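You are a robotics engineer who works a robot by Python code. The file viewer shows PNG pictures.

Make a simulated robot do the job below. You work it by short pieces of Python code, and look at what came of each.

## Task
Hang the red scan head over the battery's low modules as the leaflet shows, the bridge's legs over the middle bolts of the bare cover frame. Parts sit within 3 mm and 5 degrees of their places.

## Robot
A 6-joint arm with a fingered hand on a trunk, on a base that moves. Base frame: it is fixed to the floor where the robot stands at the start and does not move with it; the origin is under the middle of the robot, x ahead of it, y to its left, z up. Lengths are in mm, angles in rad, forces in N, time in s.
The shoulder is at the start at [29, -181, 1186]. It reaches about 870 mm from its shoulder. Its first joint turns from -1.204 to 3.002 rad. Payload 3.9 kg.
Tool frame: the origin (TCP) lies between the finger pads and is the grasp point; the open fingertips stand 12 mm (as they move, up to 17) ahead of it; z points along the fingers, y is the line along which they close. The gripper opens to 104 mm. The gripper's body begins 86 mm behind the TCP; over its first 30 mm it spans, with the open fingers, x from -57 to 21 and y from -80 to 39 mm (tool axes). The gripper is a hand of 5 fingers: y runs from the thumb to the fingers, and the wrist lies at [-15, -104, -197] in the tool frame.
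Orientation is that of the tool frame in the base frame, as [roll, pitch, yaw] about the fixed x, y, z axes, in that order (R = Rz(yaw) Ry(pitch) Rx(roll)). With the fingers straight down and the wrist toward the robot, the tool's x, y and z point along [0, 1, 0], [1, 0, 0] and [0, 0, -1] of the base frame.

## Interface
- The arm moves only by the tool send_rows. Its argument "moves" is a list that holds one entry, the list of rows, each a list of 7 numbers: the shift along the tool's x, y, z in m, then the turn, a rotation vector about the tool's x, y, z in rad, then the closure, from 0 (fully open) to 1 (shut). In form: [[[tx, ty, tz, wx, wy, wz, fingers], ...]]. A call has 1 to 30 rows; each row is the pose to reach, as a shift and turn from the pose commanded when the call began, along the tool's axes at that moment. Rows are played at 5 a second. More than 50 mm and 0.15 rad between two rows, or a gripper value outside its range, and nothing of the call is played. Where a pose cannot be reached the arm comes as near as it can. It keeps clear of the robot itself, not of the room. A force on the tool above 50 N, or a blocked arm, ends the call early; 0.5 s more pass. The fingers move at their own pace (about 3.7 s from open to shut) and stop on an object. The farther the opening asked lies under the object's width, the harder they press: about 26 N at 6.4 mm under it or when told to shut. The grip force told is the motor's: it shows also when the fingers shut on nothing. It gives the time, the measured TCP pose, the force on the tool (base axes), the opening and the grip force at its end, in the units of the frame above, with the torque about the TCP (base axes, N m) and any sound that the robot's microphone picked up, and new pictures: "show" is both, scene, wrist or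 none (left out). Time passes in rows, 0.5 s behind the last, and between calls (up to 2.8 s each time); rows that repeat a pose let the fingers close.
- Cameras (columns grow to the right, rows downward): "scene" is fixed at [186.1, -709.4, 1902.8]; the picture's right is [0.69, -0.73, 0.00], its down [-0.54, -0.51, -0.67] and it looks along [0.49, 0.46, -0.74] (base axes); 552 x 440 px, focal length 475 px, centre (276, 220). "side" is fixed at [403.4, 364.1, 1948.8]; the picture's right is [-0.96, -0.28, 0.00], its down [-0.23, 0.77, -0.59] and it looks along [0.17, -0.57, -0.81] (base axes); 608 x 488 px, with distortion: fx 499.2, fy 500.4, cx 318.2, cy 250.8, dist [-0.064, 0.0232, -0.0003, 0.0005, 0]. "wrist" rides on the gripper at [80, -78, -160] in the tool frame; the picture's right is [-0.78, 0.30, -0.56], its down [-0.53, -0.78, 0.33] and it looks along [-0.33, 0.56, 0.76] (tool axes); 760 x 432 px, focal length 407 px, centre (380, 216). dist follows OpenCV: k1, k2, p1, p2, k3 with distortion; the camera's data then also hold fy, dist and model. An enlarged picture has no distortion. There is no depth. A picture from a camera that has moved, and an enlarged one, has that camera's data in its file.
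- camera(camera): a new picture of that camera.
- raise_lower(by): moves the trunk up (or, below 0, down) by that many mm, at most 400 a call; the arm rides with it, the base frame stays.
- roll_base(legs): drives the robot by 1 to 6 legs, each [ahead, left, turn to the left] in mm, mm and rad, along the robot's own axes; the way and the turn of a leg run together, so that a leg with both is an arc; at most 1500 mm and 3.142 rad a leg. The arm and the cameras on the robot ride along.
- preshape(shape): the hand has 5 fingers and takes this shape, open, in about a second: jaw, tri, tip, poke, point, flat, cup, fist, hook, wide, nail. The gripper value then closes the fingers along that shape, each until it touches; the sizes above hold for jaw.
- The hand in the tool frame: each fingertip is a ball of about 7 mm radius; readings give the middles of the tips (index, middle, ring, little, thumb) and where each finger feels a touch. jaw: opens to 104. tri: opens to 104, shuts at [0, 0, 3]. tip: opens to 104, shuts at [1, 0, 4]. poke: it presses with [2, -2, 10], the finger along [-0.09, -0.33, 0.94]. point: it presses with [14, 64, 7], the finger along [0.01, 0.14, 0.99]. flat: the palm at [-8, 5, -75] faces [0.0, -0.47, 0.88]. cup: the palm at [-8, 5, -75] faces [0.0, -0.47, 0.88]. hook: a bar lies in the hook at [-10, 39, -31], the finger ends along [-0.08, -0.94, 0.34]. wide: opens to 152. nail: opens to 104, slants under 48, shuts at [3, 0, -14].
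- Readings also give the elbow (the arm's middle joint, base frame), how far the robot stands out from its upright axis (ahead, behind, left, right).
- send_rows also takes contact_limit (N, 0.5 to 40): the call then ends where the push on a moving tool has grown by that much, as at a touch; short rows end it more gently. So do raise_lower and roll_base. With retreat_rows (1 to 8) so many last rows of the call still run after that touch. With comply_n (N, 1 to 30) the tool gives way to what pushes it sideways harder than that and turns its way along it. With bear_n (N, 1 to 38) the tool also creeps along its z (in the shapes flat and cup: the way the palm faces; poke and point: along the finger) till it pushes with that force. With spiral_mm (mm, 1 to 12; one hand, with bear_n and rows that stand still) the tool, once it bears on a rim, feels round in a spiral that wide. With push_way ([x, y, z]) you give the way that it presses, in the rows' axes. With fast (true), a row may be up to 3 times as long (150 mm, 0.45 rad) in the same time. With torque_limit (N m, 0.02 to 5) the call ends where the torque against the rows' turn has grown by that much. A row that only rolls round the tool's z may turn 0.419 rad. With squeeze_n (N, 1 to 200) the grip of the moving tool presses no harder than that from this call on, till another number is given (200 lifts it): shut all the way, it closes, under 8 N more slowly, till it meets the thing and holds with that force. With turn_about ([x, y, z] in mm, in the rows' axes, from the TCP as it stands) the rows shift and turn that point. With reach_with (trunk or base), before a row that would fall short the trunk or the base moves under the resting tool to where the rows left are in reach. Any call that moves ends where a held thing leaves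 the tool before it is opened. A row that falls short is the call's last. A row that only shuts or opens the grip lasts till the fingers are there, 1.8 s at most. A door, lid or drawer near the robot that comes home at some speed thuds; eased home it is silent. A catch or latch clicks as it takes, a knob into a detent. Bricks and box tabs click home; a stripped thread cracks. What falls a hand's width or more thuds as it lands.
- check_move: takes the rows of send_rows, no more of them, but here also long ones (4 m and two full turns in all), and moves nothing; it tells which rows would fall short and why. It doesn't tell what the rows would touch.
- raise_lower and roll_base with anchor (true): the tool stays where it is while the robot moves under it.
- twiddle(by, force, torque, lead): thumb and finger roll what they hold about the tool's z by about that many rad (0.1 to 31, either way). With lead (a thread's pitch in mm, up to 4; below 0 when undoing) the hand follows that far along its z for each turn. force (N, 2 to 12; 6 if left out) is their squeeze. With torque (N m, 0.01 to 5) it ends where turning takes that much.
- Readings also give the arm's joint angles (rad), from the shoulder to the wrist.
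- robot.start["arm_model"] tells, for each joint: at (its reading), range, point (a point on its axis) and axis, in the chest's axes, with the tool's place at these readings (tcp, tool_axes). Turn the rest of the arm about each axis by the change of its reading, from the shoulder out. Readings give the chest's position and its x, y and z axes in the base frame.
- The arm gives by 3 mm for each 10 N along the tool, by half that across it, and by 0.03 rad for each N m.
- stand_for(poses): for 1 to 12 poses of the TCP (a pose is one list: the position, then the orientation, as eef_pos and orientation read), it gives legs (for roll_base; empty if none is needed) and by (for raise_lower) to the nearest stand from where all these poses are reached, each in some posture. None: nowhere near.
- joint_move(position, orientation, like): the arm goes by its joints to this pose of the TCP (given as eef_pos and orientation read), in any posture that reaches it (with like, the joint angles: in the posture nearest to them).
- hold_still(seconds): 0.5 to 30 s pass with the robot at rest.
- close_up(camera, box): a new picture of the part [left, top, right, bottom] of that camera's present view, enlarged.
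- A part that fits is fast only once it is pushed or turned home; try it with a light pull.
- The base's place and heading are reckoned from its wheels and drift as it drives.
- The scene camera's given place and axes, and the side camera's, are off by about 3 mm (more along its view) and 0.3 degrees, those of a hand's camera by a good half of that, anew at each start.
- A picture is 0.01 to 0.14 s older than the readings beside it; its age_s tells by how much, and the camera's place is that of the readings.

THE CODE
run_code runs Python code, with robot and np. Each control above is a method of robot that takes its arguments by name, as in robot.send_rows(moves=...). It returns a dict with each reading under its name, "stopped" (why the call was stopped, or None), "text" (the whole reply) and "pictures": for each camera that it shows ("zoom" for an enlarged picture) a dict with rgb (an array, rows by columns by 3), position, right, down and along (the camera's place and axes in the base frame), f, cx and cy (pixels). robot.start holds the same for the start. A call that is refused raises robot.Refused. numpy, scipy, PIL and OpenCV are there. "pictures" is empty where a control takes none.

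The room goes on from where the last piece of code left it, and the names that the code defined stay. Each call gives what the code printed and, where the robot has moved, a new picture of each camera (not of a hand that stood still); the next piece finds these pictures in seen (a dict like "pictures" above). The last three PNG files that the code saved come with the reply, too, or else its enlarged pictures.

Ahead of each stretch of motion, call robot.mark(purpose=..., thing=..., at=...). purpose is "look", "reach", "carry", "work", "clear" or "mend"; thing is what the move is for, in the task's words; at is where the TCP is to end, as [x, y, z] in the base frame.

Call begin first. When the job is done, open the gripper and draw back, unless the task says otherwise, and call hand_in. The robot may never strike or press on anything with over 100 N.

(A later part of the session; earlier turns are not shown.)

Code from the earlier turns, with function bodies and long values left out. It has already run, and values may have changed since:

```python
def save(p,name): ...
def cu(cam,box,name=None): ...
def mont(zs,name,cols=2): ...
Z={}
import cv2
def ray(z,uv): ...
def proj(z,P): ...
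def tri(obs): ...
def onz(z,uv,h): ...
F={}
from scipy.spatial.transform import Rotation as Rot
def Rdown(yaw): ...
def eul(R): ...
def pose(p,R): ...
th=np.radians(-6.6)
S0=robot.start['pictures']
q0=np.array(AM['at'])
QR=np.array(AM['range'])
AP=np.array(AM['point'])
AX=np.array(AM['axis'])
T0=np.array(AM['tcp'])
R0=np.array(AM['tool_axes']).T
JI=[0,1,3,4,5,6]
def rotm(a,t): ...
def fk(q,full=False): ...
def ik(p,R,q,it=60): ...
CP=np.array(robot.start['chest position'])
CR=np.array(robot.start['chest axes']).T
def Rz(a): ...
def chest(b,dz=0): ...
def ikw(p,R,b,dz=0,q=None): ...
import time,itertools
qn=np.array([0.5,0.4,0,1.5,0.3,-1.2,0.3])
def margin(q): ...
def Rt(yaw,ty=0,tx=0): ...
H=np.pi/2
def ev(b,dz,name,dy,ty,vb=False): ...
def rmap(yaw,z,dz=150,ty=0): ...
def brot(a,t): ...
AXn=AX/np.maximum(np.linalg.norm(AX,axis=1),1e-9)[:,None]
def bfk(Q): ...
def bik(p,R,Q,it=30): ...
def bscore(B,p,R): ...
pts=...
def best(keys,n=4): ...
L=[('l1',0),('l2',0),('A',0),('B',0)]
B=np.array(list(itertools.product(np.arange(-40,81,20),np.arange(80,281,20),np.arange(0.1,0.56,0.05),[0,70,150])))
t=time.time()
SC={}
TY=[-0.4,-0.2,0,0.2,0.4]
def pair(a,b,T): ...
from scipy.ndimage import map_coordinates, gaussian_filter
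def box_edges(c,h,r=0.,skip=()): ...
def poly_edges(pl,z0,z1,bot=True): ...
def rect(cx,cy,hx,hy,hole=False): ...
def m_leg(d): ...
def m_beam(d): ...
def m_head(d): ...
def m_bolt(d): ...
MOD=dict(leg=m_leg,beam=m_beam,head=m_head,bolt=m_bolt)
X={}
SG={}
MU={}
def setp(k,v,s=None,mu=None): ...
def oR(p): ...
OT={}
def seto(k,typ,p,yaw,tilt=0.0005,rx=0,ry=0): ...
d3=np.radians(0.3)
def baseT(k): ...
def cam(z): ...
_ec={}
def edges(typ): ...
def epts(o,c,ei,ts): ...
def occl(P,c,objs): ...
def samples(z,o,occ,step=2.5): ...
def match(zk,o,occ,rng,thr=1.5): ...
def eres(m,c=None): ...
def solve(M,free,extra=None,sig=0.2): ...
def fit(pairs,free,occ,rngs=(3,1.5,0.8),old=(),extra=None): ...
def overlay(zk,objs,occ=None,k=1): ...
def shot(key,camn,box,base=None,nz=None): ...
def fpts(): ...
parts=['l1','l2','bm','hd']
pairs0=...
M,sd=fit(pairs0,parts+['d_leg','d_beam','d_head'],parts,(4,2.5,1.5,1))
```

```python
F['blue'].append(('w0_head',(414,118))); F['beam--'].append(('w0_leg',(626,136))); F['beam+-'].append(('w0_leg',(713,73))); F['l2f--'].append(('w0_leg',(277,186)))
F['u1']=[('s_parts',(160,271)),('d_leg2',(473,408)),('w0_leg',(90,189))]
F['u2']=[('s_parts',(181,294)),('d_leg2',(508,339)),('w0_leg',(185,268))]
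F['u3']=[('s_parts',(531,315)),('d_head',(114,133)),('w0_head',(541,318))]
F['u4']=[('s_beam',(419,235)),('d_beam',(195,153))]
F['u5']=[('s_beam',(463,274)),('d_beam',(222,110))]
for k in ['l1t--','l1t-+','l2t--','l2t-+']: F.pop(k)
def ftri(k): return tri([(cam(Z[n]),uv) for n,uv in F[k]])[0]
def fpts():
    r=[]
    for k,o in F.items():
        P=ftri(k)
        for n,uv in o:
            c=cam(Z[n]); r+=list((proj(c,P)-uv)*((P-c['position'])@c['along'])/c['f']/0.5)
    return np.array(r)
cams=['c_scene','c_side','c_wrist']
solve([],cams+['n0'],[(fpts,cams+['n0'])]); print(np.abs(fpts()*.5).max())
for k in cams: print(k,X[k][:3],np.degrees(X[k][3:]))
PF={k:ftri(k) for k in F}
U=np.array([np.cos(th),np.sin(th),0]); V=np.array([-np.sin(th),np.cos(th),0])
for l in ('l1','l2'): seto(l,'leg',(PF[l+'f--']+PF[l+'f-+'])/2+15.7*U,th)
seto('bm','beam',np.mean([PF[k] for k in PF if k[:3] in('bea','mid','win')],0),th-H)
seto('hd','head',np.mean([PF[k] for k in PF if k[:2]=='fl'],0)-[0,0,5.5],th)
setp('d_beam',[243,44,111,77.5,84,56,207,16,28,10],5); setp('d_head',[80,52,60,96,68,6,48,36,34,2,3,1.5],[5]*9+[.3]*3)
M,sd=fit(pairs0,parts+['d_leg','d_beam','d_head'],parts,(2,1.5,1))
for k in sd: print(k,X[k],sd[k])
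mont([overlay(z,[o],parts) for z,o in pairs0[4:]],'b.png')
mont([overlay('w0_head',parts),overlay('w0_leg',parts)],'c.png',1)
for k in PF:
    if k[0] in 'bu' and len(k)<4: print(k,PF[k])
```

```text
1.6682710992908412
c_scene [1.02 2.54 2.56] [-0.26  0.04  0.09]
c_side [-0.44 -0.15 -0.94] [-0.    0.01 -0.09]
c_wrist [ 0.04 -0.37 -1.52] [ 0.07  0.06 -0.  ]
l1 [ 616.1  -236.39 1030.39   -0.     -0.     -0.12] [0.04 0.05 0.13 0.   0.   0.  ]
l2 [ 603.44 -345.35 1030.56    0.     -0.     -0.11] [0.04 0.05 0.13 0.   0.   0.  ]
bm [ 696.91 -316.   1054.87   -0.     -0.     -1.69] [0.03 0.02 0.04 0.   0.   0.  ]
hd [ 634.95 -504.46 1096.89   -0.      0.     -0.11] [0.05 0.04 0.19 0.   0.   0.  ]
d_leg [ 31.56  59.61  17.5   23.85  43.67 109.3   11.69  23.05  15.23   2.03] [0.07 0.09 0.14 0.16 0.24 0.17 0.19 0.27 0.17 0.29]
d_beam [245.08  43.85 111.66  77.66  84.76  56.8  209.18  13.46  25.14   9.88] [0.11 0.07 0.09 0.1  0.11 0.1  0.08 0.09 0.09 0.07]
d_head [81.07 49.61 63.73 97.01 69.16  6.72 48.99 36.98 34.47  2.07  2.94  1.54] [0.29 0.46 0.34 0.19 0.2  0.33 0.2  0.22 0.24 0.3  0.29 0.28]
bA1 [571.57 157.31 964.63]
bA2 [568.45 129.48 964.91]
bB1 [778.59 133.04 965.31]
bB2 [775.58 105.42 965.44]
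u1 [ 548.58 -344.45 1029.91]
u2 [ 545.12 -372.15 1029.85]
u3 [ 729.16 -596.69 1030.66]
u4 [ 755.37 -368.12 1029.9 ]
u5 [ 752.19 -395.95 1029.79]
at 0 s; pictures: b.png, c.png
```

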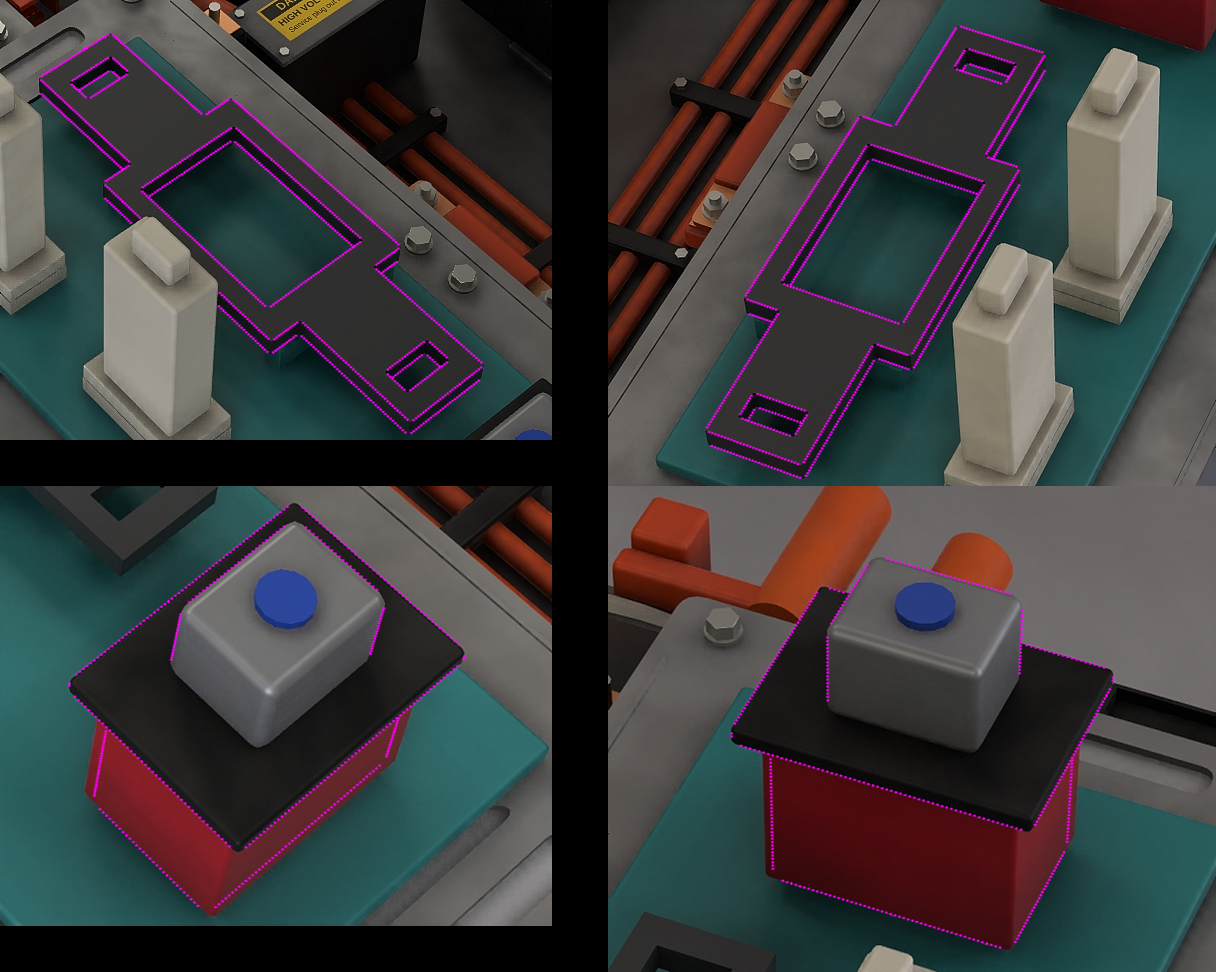

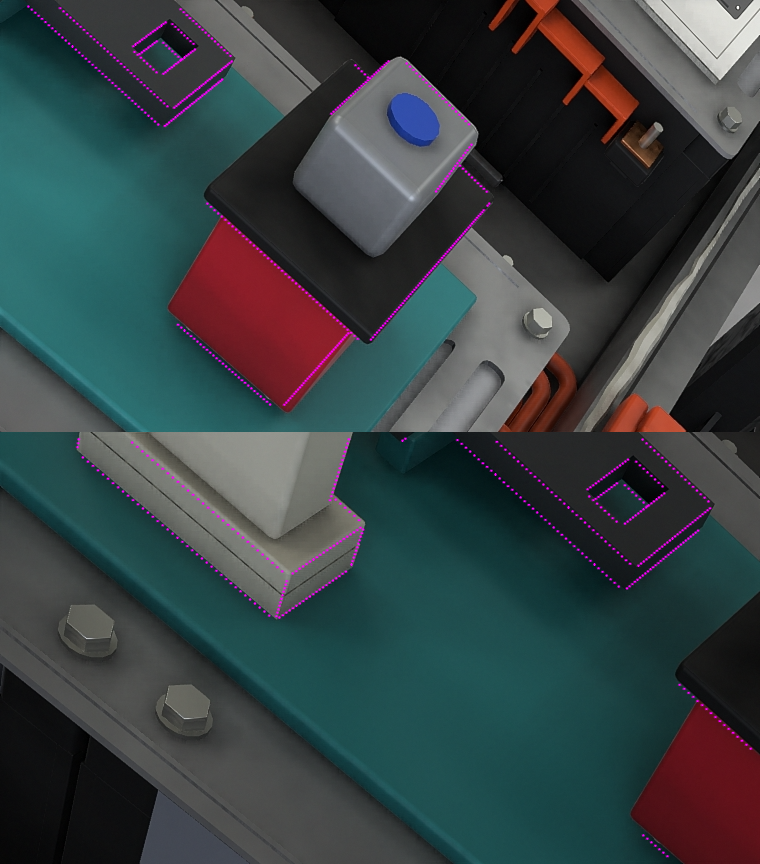

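```python
setp('d_head',[83,55,59,97,69,6.7,49,37,34.5,2,3,1.5],[5]*9+[.3]*3)
def fullcam(camn,base=None):
    z=robot.camera(camera=camn)['pictures'][camn]; z['cam']=camn; z['base']=base; return z
FC={'scene':dict(S0['scene'],cam='scene'),'side':dict(S0['side'],cam='side')}
def pix(zf,P):
    c=cam(zf); uv=proj(c,np.atleast_2d(P))
    if 'dist' in zf:
        x=(uv-[c['cx'],c['cy']])/c['f']; r2=(x**2).sum(1)[:,None]; d=zf['dist']; uv=x*(1+d[0]*r2+d[1]*r2**2)*[zf['f'],zf['fy']]+[c['cx'],c['cy']]
    return uv
def shotP(key,camn,P,zf=None,base=None,nz=None,mg=4):
    zf=zf or FC[camn]; uv=pix(zf,P); h,w=zf['rgb'].shape[:2]
    uv=np.clip(uv,0,[w,h]); lo=uv.min(0)-mg; hi=uv.max(0)+mg; s=min(1,max((hi[0]-lo[0])/w,(hi[1]-lo[1])/h,1/6)); sz=np.array([w,h])*s
    lo=np.clip((lo+hi)/2-sz/2,0,np.array([w,h])-sz)
    return shot(key,camn,np.round(np.r_[lo,lo+sz]),base,nz)
F['k1']=[('s_frame',(475,270)),('d_frame',(305,42))]; F['k2']=[('s_frame',(281,391)),('d_frame',(521,128))]
F['k3']=[('s_parts',(24,128)),('d_parts',(331,474))]; F['k4']=[('s_parts',(192,22)),('d_parts',(82,396))]
F['k5']=[('s_frame',(355,371)),('d_frame',(514,10))]
for k in ('k1','k2','k4','k5'): PF[k]=ftri(k); print(k,PF[k],tri([(cam(Z[n]),uv) for n,uv in F[k]])[1])
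F.pop('k3')
bolts=['bA1','bA2','bB1','bB2','u1','u2','u3','u4','u5','k1','k2','k4','k5']
def hexscore(zk,o):
    z=Z[zk]; ei,ts,uv,T,sc=samples(z,o,[],1.0)
    if 'g' not in z: z['g']=gaussian_filter(z['rgb'].astype(float),(0.8,0.8,0))
    Nn=np.stack([-T[:,1],T[:,0]],1); g=z['g'][...,1]
    f=lambda p: map_coordinates(g,[p[:,1],p[:,0]],order=1)
    return np.sqrt(np.abs(f(uv+Nn)-f(uv-Nn))).mean()
setp('d_bolt',[12],2)
pairsB=[]
for b in bolts:
    shotP('s_'+b,'scene',PF[b]); shotP('d_'+b,'side',PF[b]); pairsB+=[('s_'+b,b),('d_'+b,b)]
    seto(b,'bolt',PF[b],0); s=[]
    for y in np.arange(0,np.pi/3,0.06): X[b][5]=y; s.append(hexscore('s_'+b,b)+hexscore('d_'+b,b))
    seto(b,'bolt',PF[b],0.06*np.argmax(s))
pairsB+=[('w0_leg','u1'),('w0_leg','u2'),('w0_head','u3')]
MB,sd=fit(pairsB,bolts+['d_bolt'],[],(1,0.8))
print(X['d_bolt'])
def crop(zk,o,R=30,k=3):
    a=overlay(zk,[o],None,k)['rgb']; u=(proj(cam(Z[zk]),X[o][:3])*k).astype(int); a=np.pad(a,((R*k,R*k),(R*k,R*k),(0,0))); return dict(rgb=a[u[1]:u[1]+2*R*k,u[0]:u[0]+2*R*k])
mont([crop(z,o) for z,o in pairsB],'a.png',6)
pairs0+=[('w0_leg','l2'),('w0_leg','bm'),('w0_head','hd')]
def level():
    lo=[X[b][2] for b in ['bA1','bA2','bB1','bB2','k1','k2']]; hi=[X[b][2] for b in ['u1','u2','u3','u4','u5','k4','k5']]
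    return np.r_[lo-np.mean(lo),hi-np.mean(hi),X['l1'][2]-X['l2'][2]]/0.1
EX=[(level,bolts+['l1','l2'])]
M,sd=fit(pairs0,parts+['d_head'],parts,(1.5,))
GF=parts+bolts+cams+['n0','d_leg','d_beam','d_head','d_bolt']
t=time.time()
M0,sd=fit(pairs0+pairsB,GF,parts,(1,0.7),extra=EX); print(time.time()-t)
np.set_printoptions(precision=3)
for k in sd: print(k,X[k],sd[k])
mont([overlay(z,['hd'],parts) for z in ('s_head','d_head','w0_head')],'b.png')
```

```text
k1 [751.7  -94.73 965.25] [np.float64(0.1469590877168873), np.float64(0.1469590877168956)]
k2 [544.74 -70.93 962.5 ] [np.float64(0.0366477755199044), np.float64(0.03664777551956244)]
k4 [ 778.65 -167.23 1030.04] [np.float64(0.25035016665989196), np.float64(0.2503501666599024)]
k5 [ 572.25 -143.25 1028.35] [np.float64(0.28119847412233134), np.float64(0.28119847412234744)]
[11.06]
1.5414767265319824
l1 [ 616.132 -237.941 1028.273   -0.       0.      -0.113] [1.742 1.613 2.225 0.    0.    0.003]
l2 [ 603.69  -347.141 1028.297    0.      -0.      -0.112] [1.716 1.544 2.225 0.    0.    0.003]
bm [ 697.524 -317.648 1052.406    0.       0.      -1.684] [1.895 1.637 2.173 0.    0.    0.002]
hd [ 635.781 -506.629 1094.567    0.       0.      -0.114] [1.817 1.619 2.082 0.    0.    0.002]
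bA1 [570.347 156.805 961.86   -0.     -0.      1.294] [1.911 2.281 2.392 0.    0.    0.056]
bA2 [567.575 129.085 961.789  -0.     -0.     -0.169] [1.882 2.215 2.392 0.    0.    0.061]
bB1 [778.729 133.022 961.826  -0.     -0.      0.623] [2.255 2.373 2.394 0.    0.    0.05 ]
bB2 [775.546 105.152 961.831  -0.     -0.      0.618] [2.228 2.309 2.393 0.    0.    0.053]
u1 [ 548.49  -346.382 1027.649    0.      -0.      -0.609] [1.631 1.506 2.226 0.    0.    0.041]
u2 [ 545.232 -374.094 1027.62     0.      -0.       0.071] [1.63  1.5   2.227 0.    0.    0.042]
u3 [ 730.561 -599.321 1027.668    0.       0.       1.437] [2.061 1.81  2.232 0.    0.    0.043]
u4 [ 756.819 -370.17  1027.626    0.      -0.       0.741] [2.035 1.691 2.229 0.    0.    0.056]
u5 [ 753.618 -397.958 1027.644    0.      -0.       0.51 ] [2.031 1.688 2.229 0.    0.    0.047]
k1 [752.544 -96.022 961.823   0.      0.      0.768] [2.066 1.915 2.39  0.    0.    0.06 ]
k2 [544.232 -72.338 961.807  -0.      0.      0.426] [1.698 1.787 2.387 0.    0.    0.052]
k4 [ 779.691 -168.635 1027.623    0.       0.       0.796] [2.097 1.843 2.229 0.    0.    0.06 ]
k5 [ 571.495 -144.988 1027.639    0.       0.       0.375] [1.697 1.688 2.227 0.    0.    0.048]
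c_scene [ 2.23   0.734 -0.321 -0.008  0.001  0.001] [1.722 1.482 2.278 0.    0.001 0.002]
c_side [ 2.495 -3.294 -1.864 -0.003 -0.002 -0.004] [2.085 1.766 2.974 0.    0.001 0.002]
c_wrist [-1.511 -0.938 -0.355 -0.002  0.004 -0.001] [1.348 1.41  1.742 0.002 0.001 0.002]
n0 [-0.033 -0.02  -0.004 -0.     0.    -0.   ] [0.249 0.249 0.249 0.001 0.001 0.001]
d_leg [ 31.798  59.822  17.404  23.897  43.851 109.944  11.951  22.945  15.428   2.055] [0.122 0.206 0.125 0.179 0.262 0.388 0.185 0.277 0.177 0.285]
d_beam [245.659  43.999 111.9    77.918  84.944  56.999 209.65   13.471  25.232   9.954] [0.785 0.157 0.366 0.268 0.291 0.208 0.67  0.085 0.119 0.073]
d_head [83.729 55.608 60.995 97.27  69.269  6.714 49.211 37.341 34.821  2.     3.145  1.42 ] [0.323 0.251 0.296 0.352 0.265 0.285 0.248 0.215 0.232 0.269 0.277 0.267]
d_bolt [9.899] [0.048]
at 0 s; pictures: a.png, b.png
```

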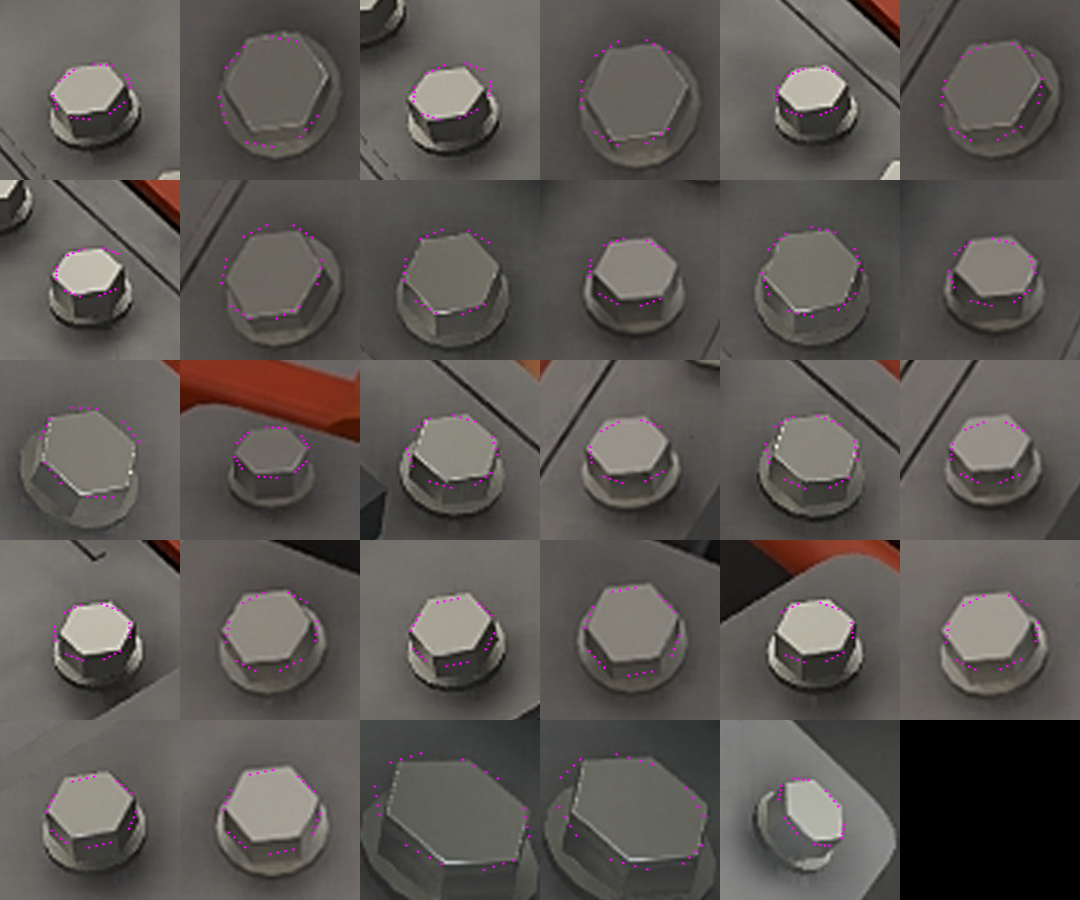

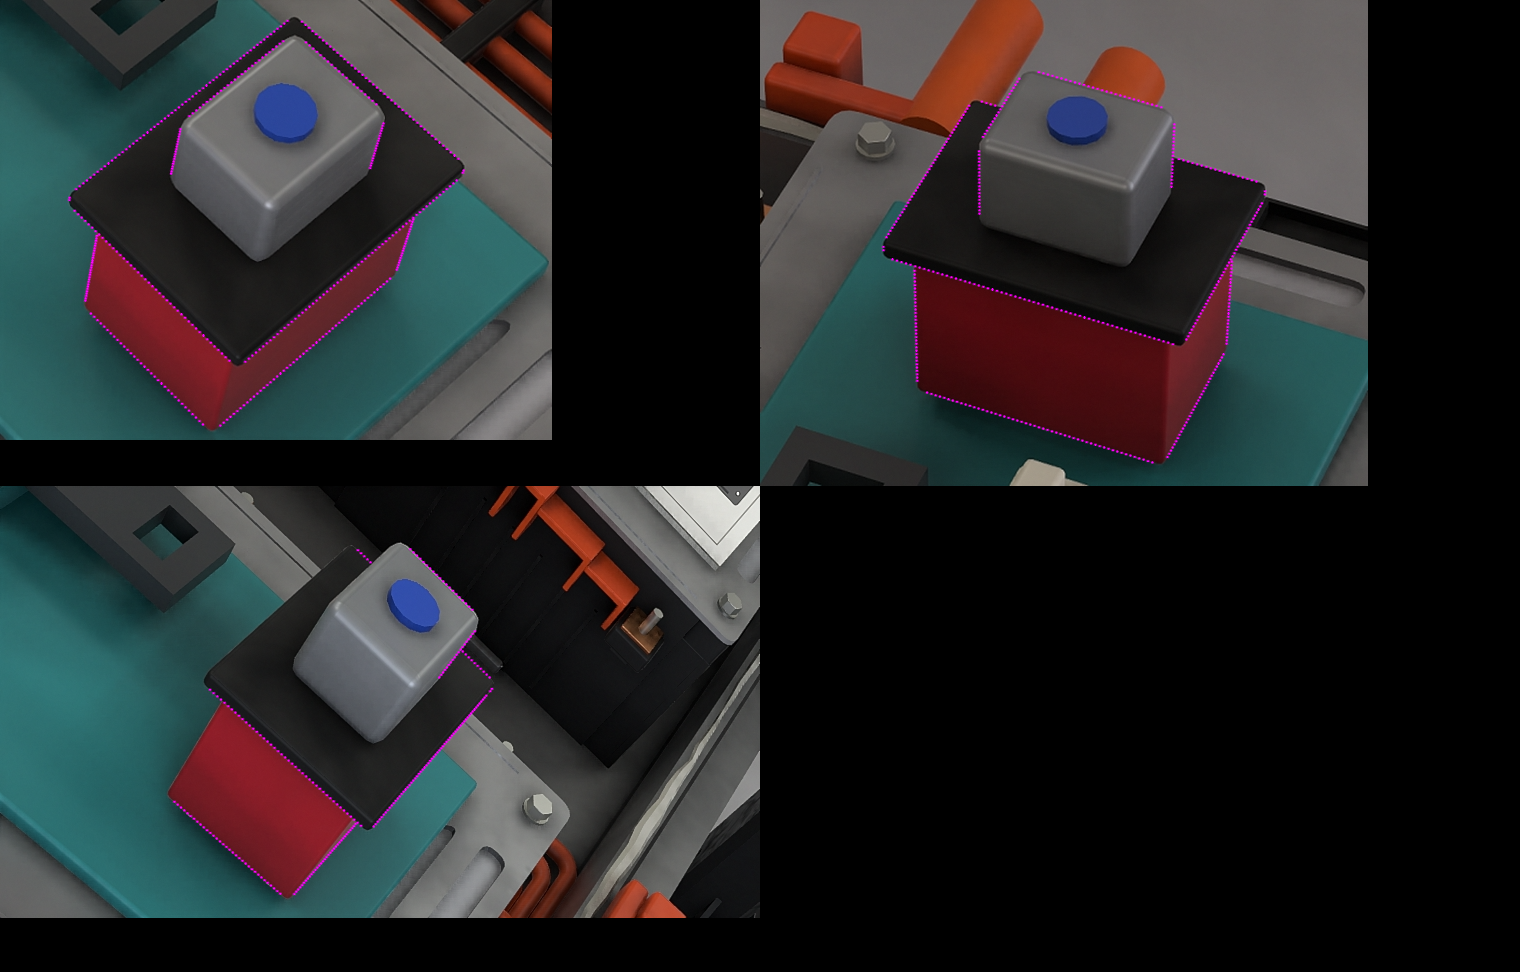

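```python
def occl(P,c,objs,own=None):
    hid=np.zeros(len(P),bool)
    for o in objs:
        R=oR(X[o]);t=X[o][:3]; Pl=(P-t)@R; cl=R.T@(c['position']-t); d=cl-Pl; d[np.abs(d)<1e-9]=1e-9; Ln=np.linalg.norm(d,axis=1)
        for cc,h in edges(OT[o])[1]:
            cc=np.array(cc);h=np.array(h)
            if OT[o]=='beam': hh=h-0.05; ins=np.zeros(len(P),bool)
            else: hh=h+0.5; ins=(np.abs(Pl-cc)<h+0.6).all(1)
            t1=(cc-hh-Pl)/d;t2=(cc+hh-Pl)/d; a=np.maximum(np.minimum(t1,t2).max(1),0); b=np.maximum(t1,t2).min(1)
            hid|=(b>a)&~ins
    return hid
setp('d_bolt',[9.9],0.2)
for b in bolts:
    s=[];p=X[b][:3].copy()
    for y in np.arange(0,np.pi/3,0.06): X[b][5]=y; s.append(hexscore('s_'+b,b)+hexscore('d_'+b,b))
    seto(b,'bolt',p,0.06*np.argmax(s))
M0,sd=fit(pairs0+pairsB,GF,parts,(0.7,0.6,0.5),extra=EX)
for k in sd: print(k,X[k],sd[k])
mont([crop(z,o) for z,o in pairsB],'a.png',6)
print([(m['z'],m['o'],round(float(np.median(np.abs(eres(m)))),2)) for m in M0])
def AB():
    A=(X['bA1'][:3]+X['bA2'][:3])/2; B_=(X['bB1'][:3]+X['bB2'][:3])/2; d=B_-A
    return A,B_,np.arctan2(d[1],d[0]),np.linalg.norm(d)
print(AB())
```

```text
l1 [ 616.607 -237.735 1027.734   -0.      -0.      -0.114] [1.734 1.604 2.21  0.    0.    0.003]
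l2 [ 604.119 -346.967 1027.759    0.      -0.      -0.112] [1.709 1.533 2.21  0.    0.    0.003]
bm [ 698.037 -317.511 1051.844    0.       0.      -1.685] [1.884 1.628 2.159 0.    0.    0.002]
hd [ 636.184 -506.524 1094.007   -0.       0.      -0.114] [1.808 1.603 2.071 0.    0.    0.002]
bA1 [571.096 157.083 961.168  -0.     -0.      0.402] [1.905 2.263 2.372 0.    0.    0.057]
bA2 [567.938 129.349 961.153  -0.     -0.      0.421] [1.874 2.197 2.371 0.    0.    0.056]
bB1 [779.426 133.208 961.154  -0.     -0.      0.409] [2.242 2.358 2.373 0.    0.    0.057]
bB2 [776.289 105.468 961.129  -0.     -0.      0.411] [2.215 2.296 2.373 0.    0.    0.058]
u1 [ 548.918 -346.197 1027.025    0.      -0.       0.4  ] [1.626 1.493 2.211 0.    0.    0.046]
u2 [ 545.706 -373.973 1027.023    0.      -0.       0.397] [1.624 1.487 2.211 0.    0.    0.047]
u3 [ 731.028 -599.336 1027.048   -0.      -0.       0.396] [2.047 1.791 2.216 0.    0.    0.049]
u4 [ 757.294 -370.12  1027.04    -0.      -0.       0.402] [2.019 1.682 2.214 0.    0.    0.059]
u5 [ 754.101 -397.89  1027.045    0.      -0.       0.39 ] [2.017 1.679 2.214 0.    0.    0.058]
k1 [753.311 -95.901 961.098  -0.      0.      0.402] [2.052 1.906 2.369 0.    0.    0.055]
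k2 [544.883 -72.075 961.117   0.      0.      0.408] [1.692 1.775 2.367 0.    0.    0.053]
k4 [ 780.397 -168.535 1026.993   -0.       0.       0.416] [2.081 1.836 2.214 0.    0.    0.056]
k5 [ 571.974 -144.735 1027.031    0.       0.       0.415] [1.692 1.678 2.212 0.    0.    0.054]
c_scene [ 1.714  0.545 -0.117 -0.008  0.001  0.001] [1.693 1.477 2.251 0.    0.001 0.001]
c_side [ 2.082 -3.086 -2.003 -0.003 -0.002 -0.003] [2.077 1.756 2.948 0.    0.001 0.002]
c_wrist [-1.301 -0.6    0.086 -0.002  0.003 -0.001] [1.342 1.407 1.741 0.002 0.001 0.002]
n0 [-0.028 -0.013  0.001 -0.     0.    -0.   ] [0.249 0.249 0.249 0.001 0.001 0.001]
d_leg [ 31.862  59.875  17.341  23.897  43.91  109.982  11.934  23.018  15.43    2.068] [0.12  0.205 0.123 0.18  0.261 0.384 0.186 0.277 0.179 0.285]
d_beam [245.751  44.028 111.934  77.967  84.971  57.036 209.718  13.478  25.25    9.959] [0.775 0.155 0.361 0.265 0.287 0.206 0.661 0.084 0.118 0.073]
d_head [83.767 55.738 61.02  97.394 69.394  6.748 49.253 37.617 34.86   2.058  3.3    1.526] [0.32  0.229 0.294 0.348 0.249 0.282 0.247 0.184 0.231 0.262 0.264 0.258]
d_bolt [9.755] [0.043]
[('s_leg1', 'l1', 0.06), ('d_leg1', 'l1', 0.05), ('s_leg2', 'l2', 0.04), ('d_leg2', 'l2', 0.05), ('s_beam', 'bm', 0.02), ('d_beam', 'bm', 0.01), ('s_head', 'hd', 0.06), ('d_head', 'hd', 0.04), ('w0_leg', 'l2', 0.04), ('w0_leg', 'bm', 0.02), ('w0_head', 'hd', 0.08), ('s_bA1', 'bA1', 0.05), ('d_bA1', 'bA1', 0.09), ('s_bA2', 'bA2', 0.05), ('d_bA2', 'bA2', 0.04), ('s_bB1', 'bB1', 0.03), ('d_bB1', 'bB1', 0.06), ('s_bB2', 'bB2', 0.04), ('d_bB2', 'bB2', 0.07), ('s_u1', 'u1', 0.05), ('d_u1', 'u1', 0.02), ('s_u2', 'u2', 0.06), ('d_u2', 'u2', 0.06), ('s_u3', 'u3', 0.04), ('d_u3', 'u3', 0.04), ('s_u4', 'u4', 0.04), ('d_u4', 'u4', 0.04), ('s_u5', 'u5', 0.04), ('d_u5', 'u5',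 0.03), ('s_k1', 'k1', 0.04), ('d_k1', 'k1', 0.05), ('s_k2', 'k2', 0.05), ('d_k2', 'k2', 0.06), ('s_k4', 'k4', 0.05), ('d_k4', 'k4', 0.04), ('s_k5', 'k5', 0.06), ('d_k5', 'k5', 0.05), ('w0_leg', 'u1', 0.04), ('w0_leg', 'u2', 0.07), ('w0_head', 'u3', 0.03)]
(array([569.517, 143.216, 961.161]), array([777.858, 119.338, 961.141]), np.float64(-0.11411213815863722), np.float64(209.70492359047816))
at 0 s; pictures: a.png
```

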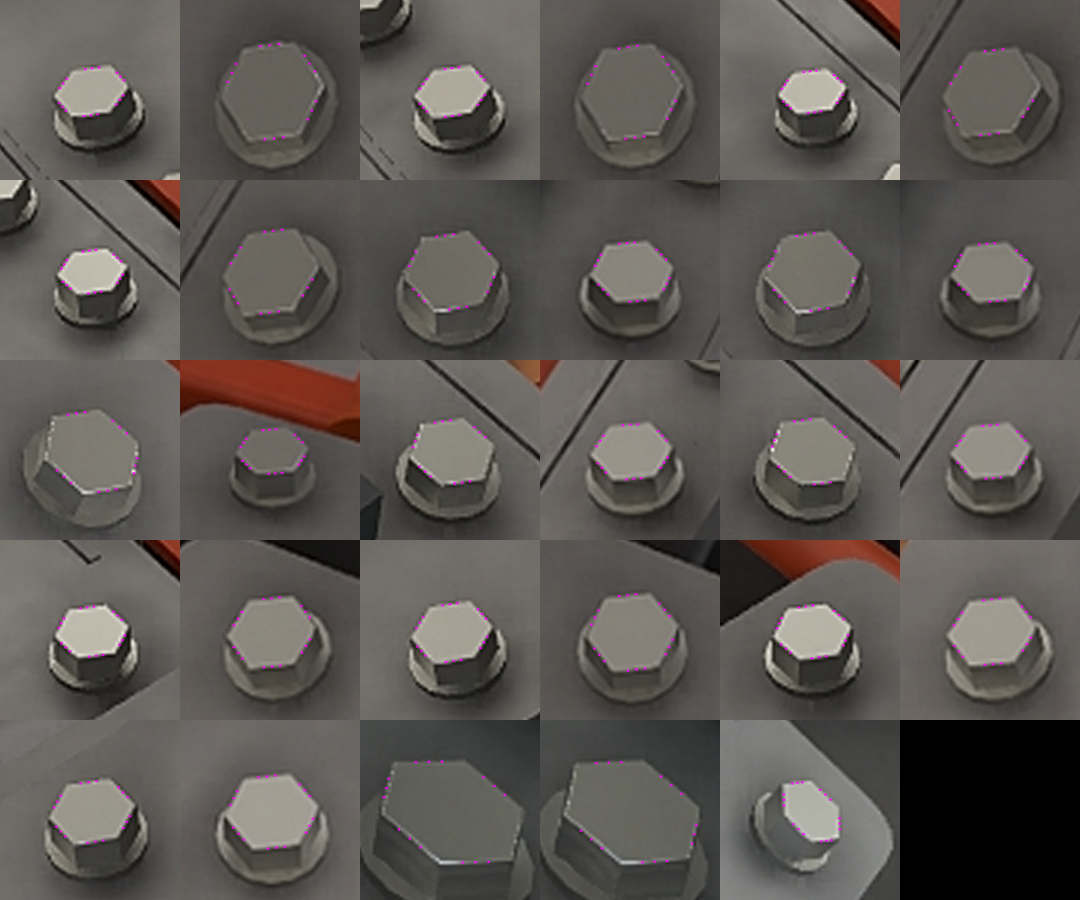

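```python
th=AB()[2]; U=np.array([np.cos(th),np.sin(th),0]); V=np.array([-np.sin(th),np.cos(th),0]); W=np.array([0,0,1.])
B=np.array(list(itertools.product(np.arange(-40,101,20),np.arange(-40,361,20),np.arange(-0.1,0.61,0.05),[0,75,140])))
pts={'l1':[[616,-236,1115],[616,-236,1150]],'l2':[[604,-345,1115],[604,-345,1150]],'A':[[570,145,1042],[570,145,1100],[575,30,1140]],'B':[[778,121,1042],[778,121,1100]],
 'bm':[[698,-310,1050],[698,-310,1110]],'C':[[666,131,1072],[666,131,1115]],'hd':[[636,-504,1120],[636,-504,1165]],'D':[[674,133,1100],[674,133,1185]]}
SC={}; TY=[-0.3,-0.15,0,0.15,0.3]
for k in pts:
    for ty in (TY if k not in('bm','C') else [0]): SC[k,ty]=np.min([bscore(B,p,Rt(th+(H if k=='C' else 0),ty)) for p in pts[k]],0)
def best(keys,n=2):
    s=np.min([SC[k] for k in keys],0); print(keys)
    for dz in (0,75,140):
        for i in np.argsort(-np.where(B[:,3]==dz,s,-9))[:n]: print('   ',B[i],np.array([SC[k][i] for k in keys]))
best([(k,0) for k in('l1','l2','A','B')]); best([(k,0.15) for k in('l1','l2','A','B')])
best([(k,0) for k in('bm','C','hd','D')]); best([(k,0) for k in('bm','C')]+[('hd',-.15),('D',-.15)])
best([(k,0.3) for k in('l1','l2','A','B')]+[(k,0) for k in('bm','C')]+[('hd',-.3),('D',-.3)])
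```

```text
[('l1', 0), ('l2', 0), ('A', 0), ('B', 0)]
    [-20.   160.     0.15   0.  ] [ 0.102  0.236 -0.407 -0.404]
    [  0. 240.   0.   0.] [ 0.23  -0.307 -0.409 -0.388]
    [-40.   260.     0.35  75.  ] [ 0.688 -0.14  -0.307 -0.044]
    [-40.  260.    0.3  75. ] [ 0.423 -0.303 -0.322 -0.232]
    [ 20.  300.    0.2 140. ] [0.642 0.145 0.091 0.302]
    [  0.  280.    0.2 140. ] [0.56  0.147 0.073 0.087]
[('l1', 0.15), ('l2', 0.15), ('A', 0.15), ('B', 0.15)]
    [-20.   220.     0.05   0.  ] [ 0.243 -0.372 -0.399 -0.4  ]
    [  0.   240.    -0.05   0.  ] [ 0.267 -0.404 -0.402 -0.392]
    [-40.   220.     0.35  75.  ] [0.722 0.185 0.022 0.036]
    [-40.  220.    0.3  75. ] [ 0.436  0.107  0.    -0.116]
    [  0.   260.     0.25 140.  ] [0.742 0.191 0.126 0.255]
    [  0.   240.     0.25 140.  ] [0.758 0.387 0.124 0.242]
[('bm', 0), ('C', 0), ('hd', 0), ('D', 0)]
    [-40.   40.    0.5   0. ] [0.31  0.137 0.176 0.202]
    [-20.   20.    0.4   0. ] [0.239 0.134 0.282 0.18 ]
    [-40.    40.     0.45  75.  ] [0.455 0.21  0.371 0.285]
    [-20.   40.    0.4  75. ] [0.413 0.185 0.497 0.204]
    [-40.    60.     0.45 140.  ] [0.618 0.261 0.256 0.319]
    [-20.   60.    0.4 140. ] [0.593 0.239 0.425 0.237]
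[('bm', 0), ('C', 0), ('hd', -0.15), ('D', -0.15)]
    [-20.    60.     0.35   0.  ] [0.297 0.143 0.284 0.155]
    [-40.   40.    0.5   0. ] [0.31  0.137 0.197 0.169]
    [-40.    60.     0.45  75.  ] [0.481 0.197 0.307 0.277]
    [-40.   80.    0.4  75. ] [0.492 0.205 0.162 0.257]
    [-40.    60.     0.45 140.  ] [0.618 0.261 0.484 0.281]
    [-40.    80.     0.45 140.  ] [0.568 0.253 0.331 0.313]
[('l1', 0.3), ('l2', 0.3), ('A', 0.3), ('B', 0.3), ('bm', 0), ('C', 0), ('hd', -0.3), ('D', -0.3)]
    [-40.    20.     0.35   0.  ] [ 0.111  0.62  -0.379 -0.382  0.319 -0.351  0.313 -0.357]
    [-40.    80.     0.25   0.  ] [ 0.132  0.222 -0.383 -0.386  0.183 -0.374 -0.325 -0.316]
    [-40.  100.    0.3  75. ] [ 0.425  0.562  0.005 -0.306  0.32  -0.046 -0.127  0.104]
    [-20.  120.    0.2  75. ] [ 0.333  0.427 -0.31  -0.208  0.283  0.052 -0.302  0.057]
    [  0.   140.     0.25 140.  ] [0.804 0.813 0.076 0.19  0.444 0.153 0.106 0.109]
    [ 20.  160.    0.2 140. ] [0.777 0.794 0.048 0.321 0.461 0.094 0.055 0.061]
at 0 s; pictures: none, as the robot has not moved
```

```python
from scipy.spatial.transform import Slerp
def track(ways,b,dz,q,n=8,vb=True):
    worst=9
    for (p0,Ra),(p1,Rb) in zip(ways[:-1],ways[1:]):
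        sl=Slerp([0,1],Rot.from_matrix([Ra,Rb]))
        for t in np.linspace(0,1,n+1)[1:]:
            p=np.array(p0)*(1-t)+np.array(p1)*t; q,e=ikw(p,sl(t).as_matrix(),b,dz,q); worst=min(worst,margin(q) if e<.5 else -e)
            if vb: print(p.round(0),q.round(2),round(e,1))
    return q,worst
ps=np.array(robot.start['eef_pos']); Rs=Rot.from_euler('xyz',robot.start['orientation']).as_matrix()
print('anchor'); qa,_=track([(ps,Rs),(ps-[0,0,140],Rs)],[0,0,0],0,q0,4)
b=[10,270,0.22]
for z,q in ((0,qa),(140,q0)):
    p1=Rz(b[2])@ps+[b[0],b[1],z]; print('from',p1)
    track([(p1,Rz(b[2])@Rs),([616,-236,1190],Rt(th))],b,140,q)
print(robot.check_move(moves=[[[0,0,0.14,0,0,0,0]]])['text'])
```

```text
anchor
[ 297. -582. 1265.] [ 1.11  1.55  0.    1.65  1.56 -1.95  0.08] 28.8
[ 297. -582. 1230.] [ 1.05  1.5   0.    1.78  1.55 -1.9   0.21] 92.7
[ 297. -582. 1195.] [ 1.01  1.45  0.    1.9   1.53 -1.89  0.32] 131.2
[ 297. -582. 1160.] [ 0.97  1.41  0.    2.02  1.5  -1.89  0.42] 165.6
from [ 426.797 -233.375 1299.7  ]
[ 450. -234. 1286.] [ 0.93  1.36  0.    1.98  1.44 -1.89  0.42] 154.8
[ 474. -234. 1272.] [ 0.9   1.31  0.    1.92  1.38 -1.89  0.39] 139.6
[ 498. -234. 1259.] [ 0.88  1.26  0.    1.85  1.3  -1.89  0.35] 118.7
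[ 521. -235. 1245.] [ 0.8   1.25  0.    1.78  1.24 -1.79  0.31] 97.1
[ 545. -235. 1231.] [ 0.44  1.57  0.    1.71  1.46 -1.36  0.31] 77.7
[ 569. -235. 1217.] [ 0.26  1.65  0.    1.57  1.49 -1.16  0.26] 35.7
[ 592. -236. 1204.] [ 0.14  1.68  0.    1.56  1.48 -1.02  0.33] 0.0
[ 616. -236. 1190.] [-0.19  1.93  0.    1.48  1.73 -0.72  0.37] 0.0
from [ 426.797 -233.375 1439.7  ]
[ 450. -234. 1408.] [ 0.93  1.68  0.    1.59  1.66 -1.78  0.05] 0.0
[ 474. -234. 1377.] [ 0.75  1.75  0.    1.62  1.7  -1.6   0.11] 18.4
[ 498. -234. 1346.] [ 0.78  1.59  0.    1.58  1.53 -1.67  0.1 ] 32.6
[ 521. -235. 1315.] [ 0.53  1.74  0.    1.65  1.63 -1.39  0.23] 41.5
[ 545. -235. 1284.] [ 0.62  1.52  0.    1.64  1.41 -1.51  0.23] 45.6
[ 569. -235. 1252.] [ 0.52  1.48  0.    1.59  1.33 -1.39  0.24] 9.1
[ 592. -236. 1221.] [ 0.61  1.3   0.    1.52  1.13 -1.46  0.21] 0.0
[ 616. -236. 1190.] [ 0.7   1.13  0.    1.44  0.93 -1.5   0.16] 0.0
would fall short: row 1 (row 1: joint 5 at its end (1 is at the shoulder); short by 119.0 mm and 0.0 rad; the last pose is in reach with the trunk moved by -150.0 mm; with reach_with the robot looks for a place from which the rows are in reach)
fingertips at the last pose, as now bent (base frame): [[355.0, -574.0, 1158.0], [356.0, -591.0, 1157.0], [356.0, -608.0, 1161.0], [354.0, -623.0, 1180.0], [238.0, -580.0, 1159.0]]
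at 0 s; pictures: scene, wrist, side
```

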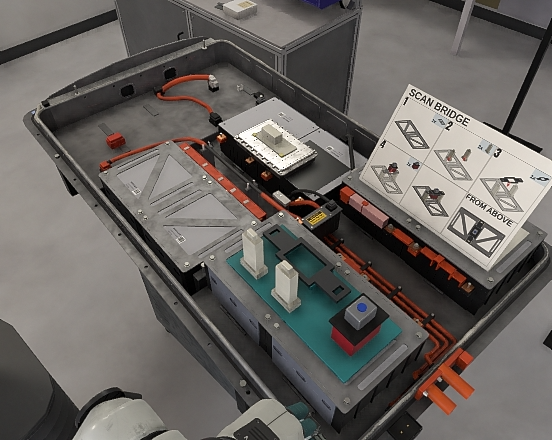

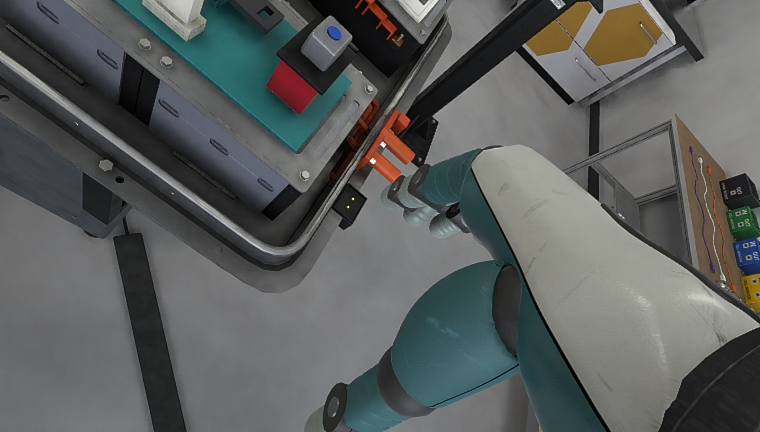

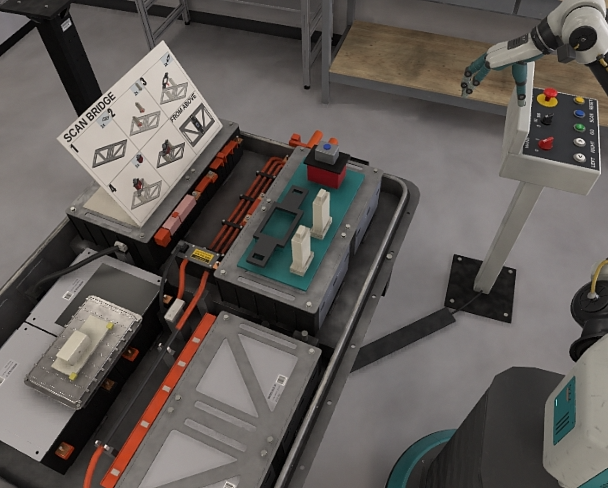

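```python
robot.mark(purpose='reach',thing="bridge's first leg",at=[617,-236,1116])
r=robot.raise_lower(by=150); print(r['text'])
```

```text
time_s: 2.3
eef_pos: [297.9, -582.2, 1448.6]
orientation: [3.141, -0.004, 1.57]
force: [0.0, 0.6, 0.8]
moment: [-0.01, 0.04, -0.02]
grip_width: 103.8
finger_force: 0.1
shape: jaw
fingertips: [[5.4, 57.7, 2.5], [-11.6, 58.5, 3.8], [-27.9, 59.7, 0.2], [-43.5, 56.4, -19.4], [0.4, -59.5, 2.4]]
joint angles: [0.62, 1.969, 0.0, 1.518, 1.969, -1.562, -0.049]
elbow: [-39.4, -485.6, 1460.2]
trunk travel left (down, up): [-443.0, 15.0]
robot x, y, heading: [2.9, 0.8, -0.001]
stands out: [373.0, 284.0, 284.0, 645.0]
chest position: [-29.9, -5.9, 1338.3]
chest axes: [[1.0, 0.0, -0.0005], [0.0, 1.0, 0.0048], [0.0005, -0.0048, 1.0]]
at 2 s; pictures: scene, wrist, side
```

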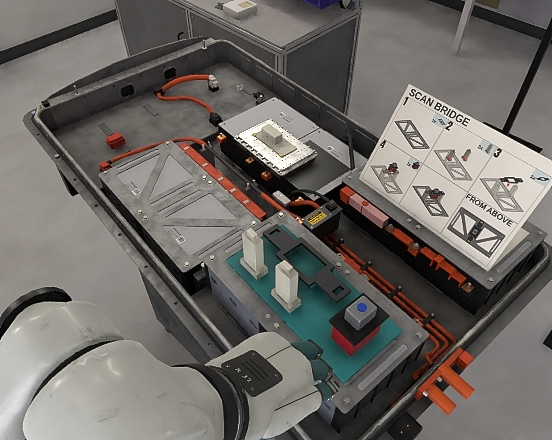

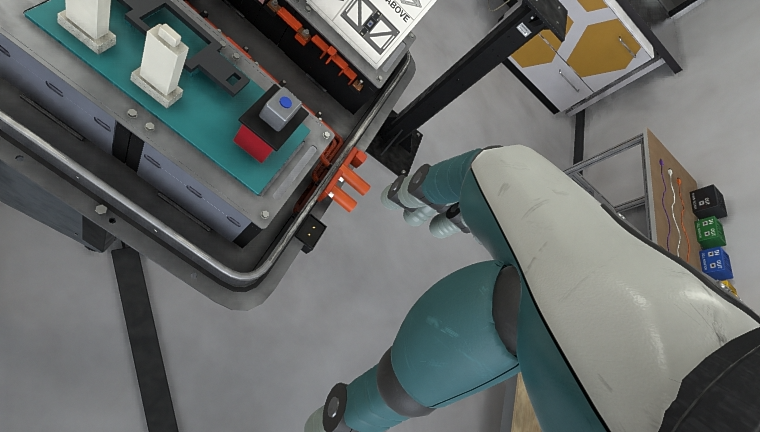

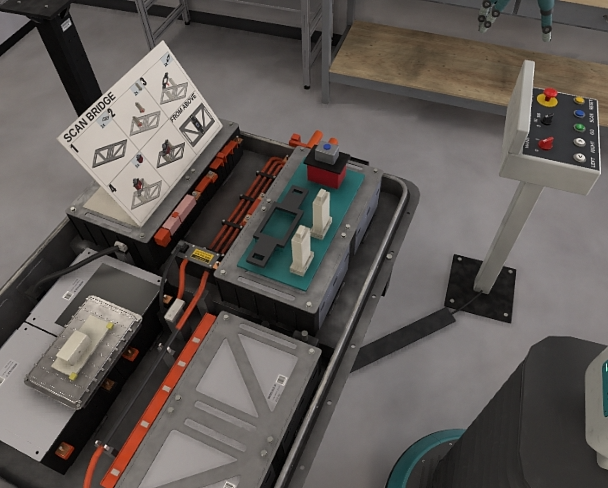

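```python
CP=np.array(r['chest position']); CR=np.array(r['chest axes']).T; LAST=r
def corners(o):
    _,bx=edges(OT[o]); R=oR(X[o])
    if not bx: return X[o][:3][None]+np.array([[8,8,0],[-8,-8,0],[8,-8,0],[-8,8,0]])
    return np.array([R@(np.array(c)+np.array(h)*s)+X[o][:3] for c,h in bx for s in itertools.product((-1,1),repeat=3)])
wf=fullcam('wrist','base0'); pw=[]
for o in parts+['u1','u3']:
    shotP('w1_'+o,'wrist',corners(o),wf,'base0','n1'); pw.append(('w1_'+o,o))
pw.append(('w1_u1','u2'))
GF.append('n1')
M1,sd=fit(pw,GF,parts,(2,1,0.6),old=M0,extra=EX); M0=M0+M1
for k in parts+cams+['n0','n1']: print(k,X[k],sd[k])
print([(m['z'],m['o'],round(float(np.median(np.abs(eres(m)))),2)) for m in M1])
mont([overlay('w1_'+o,[o],parts) for o in parts],'a.png')
def bscore(B,p,R):
    N=len(B); Rb=brot(np.tile([0,0,1.],(N,1)),B[:,2]); cp=Rb@(CP-np.array([2.9,0.8,0]))+B[:,[0,1,3]]; cr=Rb@CR
    crT=cr.transpose(0,2,1)
    Q,e=bik((crT@(np.array(p,float)-cp)[...,None])[...,0],crT@R,np.tile(qn,(N,1)),20)
    pp,RR,ps_,axs=bfk(Q); J=np.concatenate([np.cross(axs,pp[:,None]-ps_),200*axs],2); sv=np.linalg.svd(J,compute_uv=False)[:,-1]
    m=np.minimum(np.minimum(Q-QR[:,0],QR[:,1]-Q)[:,JI].min(1),(sv-20)/150)
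    return np.where(e<0.5,m,-e/300-0.3)
B=np.array(list(itertools.product(np.arange(-40,121,15),np.arange(0,381,20),np.arange(-0.1,0.61,0.04),[0])))
SC={}; TY=[-0.3,-0.15,0,0.15,0.3]
for k in pts:
    for ty in (TY if k not in('bm','C') else [0]): SC[k,ty]=np.min([bscore(B,p,Rt(th+(H if k=='C' else 0),ty)) for p in pts[k]],0)
def best(keys,n=3):
    s=np.min([SC[k] for k in keys],0); print(keys)
    for i in np.argsort(-s)[:n]: print('   ',B[i],np.array([SC[k][i] for k in keys]))
for ty in (0,0.15,0.3): best([(k,ty) for k in('l1','l2','A','B')])
best([(k,0) for k in('bm','C','hd','D')]); best([(k,0) for k in('bm','C')]+[('hd',-.15),('D',-.15)])
best([(k,0.3) for k in('l1','l2','A','B')]+[(k,0) for k in('bm','C')]+[('hd',-.3),('D',-.3)])
```

```text
l1 [ 616.743 -237.754 1027.739   -0.      -0.      -0.113] [1.613 1.575 2.04  0.    0.    0.002]
l2 [ 604.252 -347.067 1027.741   -0.      -0.      -0.112] [1.59  1.524 2.04  0.    0.    0.002]
bm [ 698.198 -317.576 1051.772    0.       0.      -1.685] [1.702 1.616 2.005 0.    0.    0.002]
hd [ 636.349 -506.681 1093.976   -0.       0.      -0.114] [1.662 1.571 1.941 0.    0.    0.002]
c_scene [ 2.054  0.586 -0.443 -0.008  0.001  0.001] [1.636 1.453 1.956 0.    0.001 0.001]
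c_side [ 1.827 -3.032 -2.298 -0.003 -0.002 -0.003] [1.999 1.684 2.473 0.    0.001 0.002]
c_wrist [-1.405 -0.508 -0.019 -0.002  0.004 -0.001] [1.337 1.365 1.733 0.001 0.001 0.002]
n0 [ 0.067 -0.042  0.062 -0.    -0.     0.   ] [0.232 0.225 0.227 0.001 0.001 0.001]
n1 [-0.098  0.031 -0.062 -0.     0.001 -0.001] [0.232 0.225 0.227 0.001 0.001 0.001]
[('w1_l1', 'l1', 0.07), ('w1_l2', 'l2', 0.08), ('w1_bm', 'bm', 0.04), ('w1_hd', 'hd', 0.09), ('w1_u1', 'u1', 0.08), ('w1_u3', 'u3', 0.11), ('w1_u1', 'u2', 0.14)]
[('l1', 0), ('l2', 0), ('A', 0), ('B', 0)]
    [ 20.   260.     0.14   0.  ] [0.245 0.102 0.086 0.096]
    [ 20.   240.     0.14   0.  ] [0.26  0.143 0.083 0.074]
    [ 20.   260.     0.18   0.  ] [0.195 0.092 0.074 0.173]
[('l1', 0.15), ('l2', 0.15), ('A', 0.15), ('B', 0.15)]
    [  5.   200.     0.22   0.  ] [0.179 0.1   0.102 0.103]
    [ 20.   220.     0.14   0.  ] [0.245 0.128 0.095 0.132]
    [ 20.   220.     0.18   0.  ] [0.19  0.106 0.088 0.203]
[('l1', 0.3), ('l2', 0.3), ('A', 0.3), ('B', 0.3)]
    [ 20.   200.     0.14   0.  ] [0.233 0.117 0.136 0.172]
    [ 20.   180.     0.18   0.  ] [0.188 0.112 0.121 0.224]
    [ 35.   200.     0.14   0.  ] [0.198 0.119 0.109 0.298]
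[('bm', 0), ('C', 0), ('hd', 0), ('D', 0)]
    [ 5.  40.   0.3  0. ] [0.347 0.147 0.082 0.081]
    [ 5.   60.    0.26  0.  ] [0.343 0.124 0.091 0.071]
    [20.   80.    0.26  0.  ] [0.326 0.24  0.068 0.078]
[('bm', 0), ('C', 0), ('hd', -0.15), ('D', -0.15)]
    [ 5.  80.   0.3  0. ] [0.298 0.213 0.082 0.108]
    [ 5.  60.   0.3  0. ] [0.323 0.185 0.097 0.08 ]
    [ 20.   100.     0.26   0.  ] [0.301 0.211 0.084 0.076]
[('l1', 0.3), ('l2', 0.3), ('A', 0.3), ('B', 0.3), ('bm', 0), ('C', 0), ('hd', -0.3), ('D', -0.3)]
    [ 20.   140.     0.22   0.  ] [0.135 0.032 0.044 0.241 0.254 0.185 0.063 0.068]
    [ 35.   160.     0.18   0.  ] [0.146 0.07  0.022 0.321 0.25  0.134 0.027 0.038]
    [  5.   120.     0.22   0.  ] [0.214 0.102 0.019 0.024 0.249 0.153 0.08  0.06 ]
at 2 s; pictures: a.png
```

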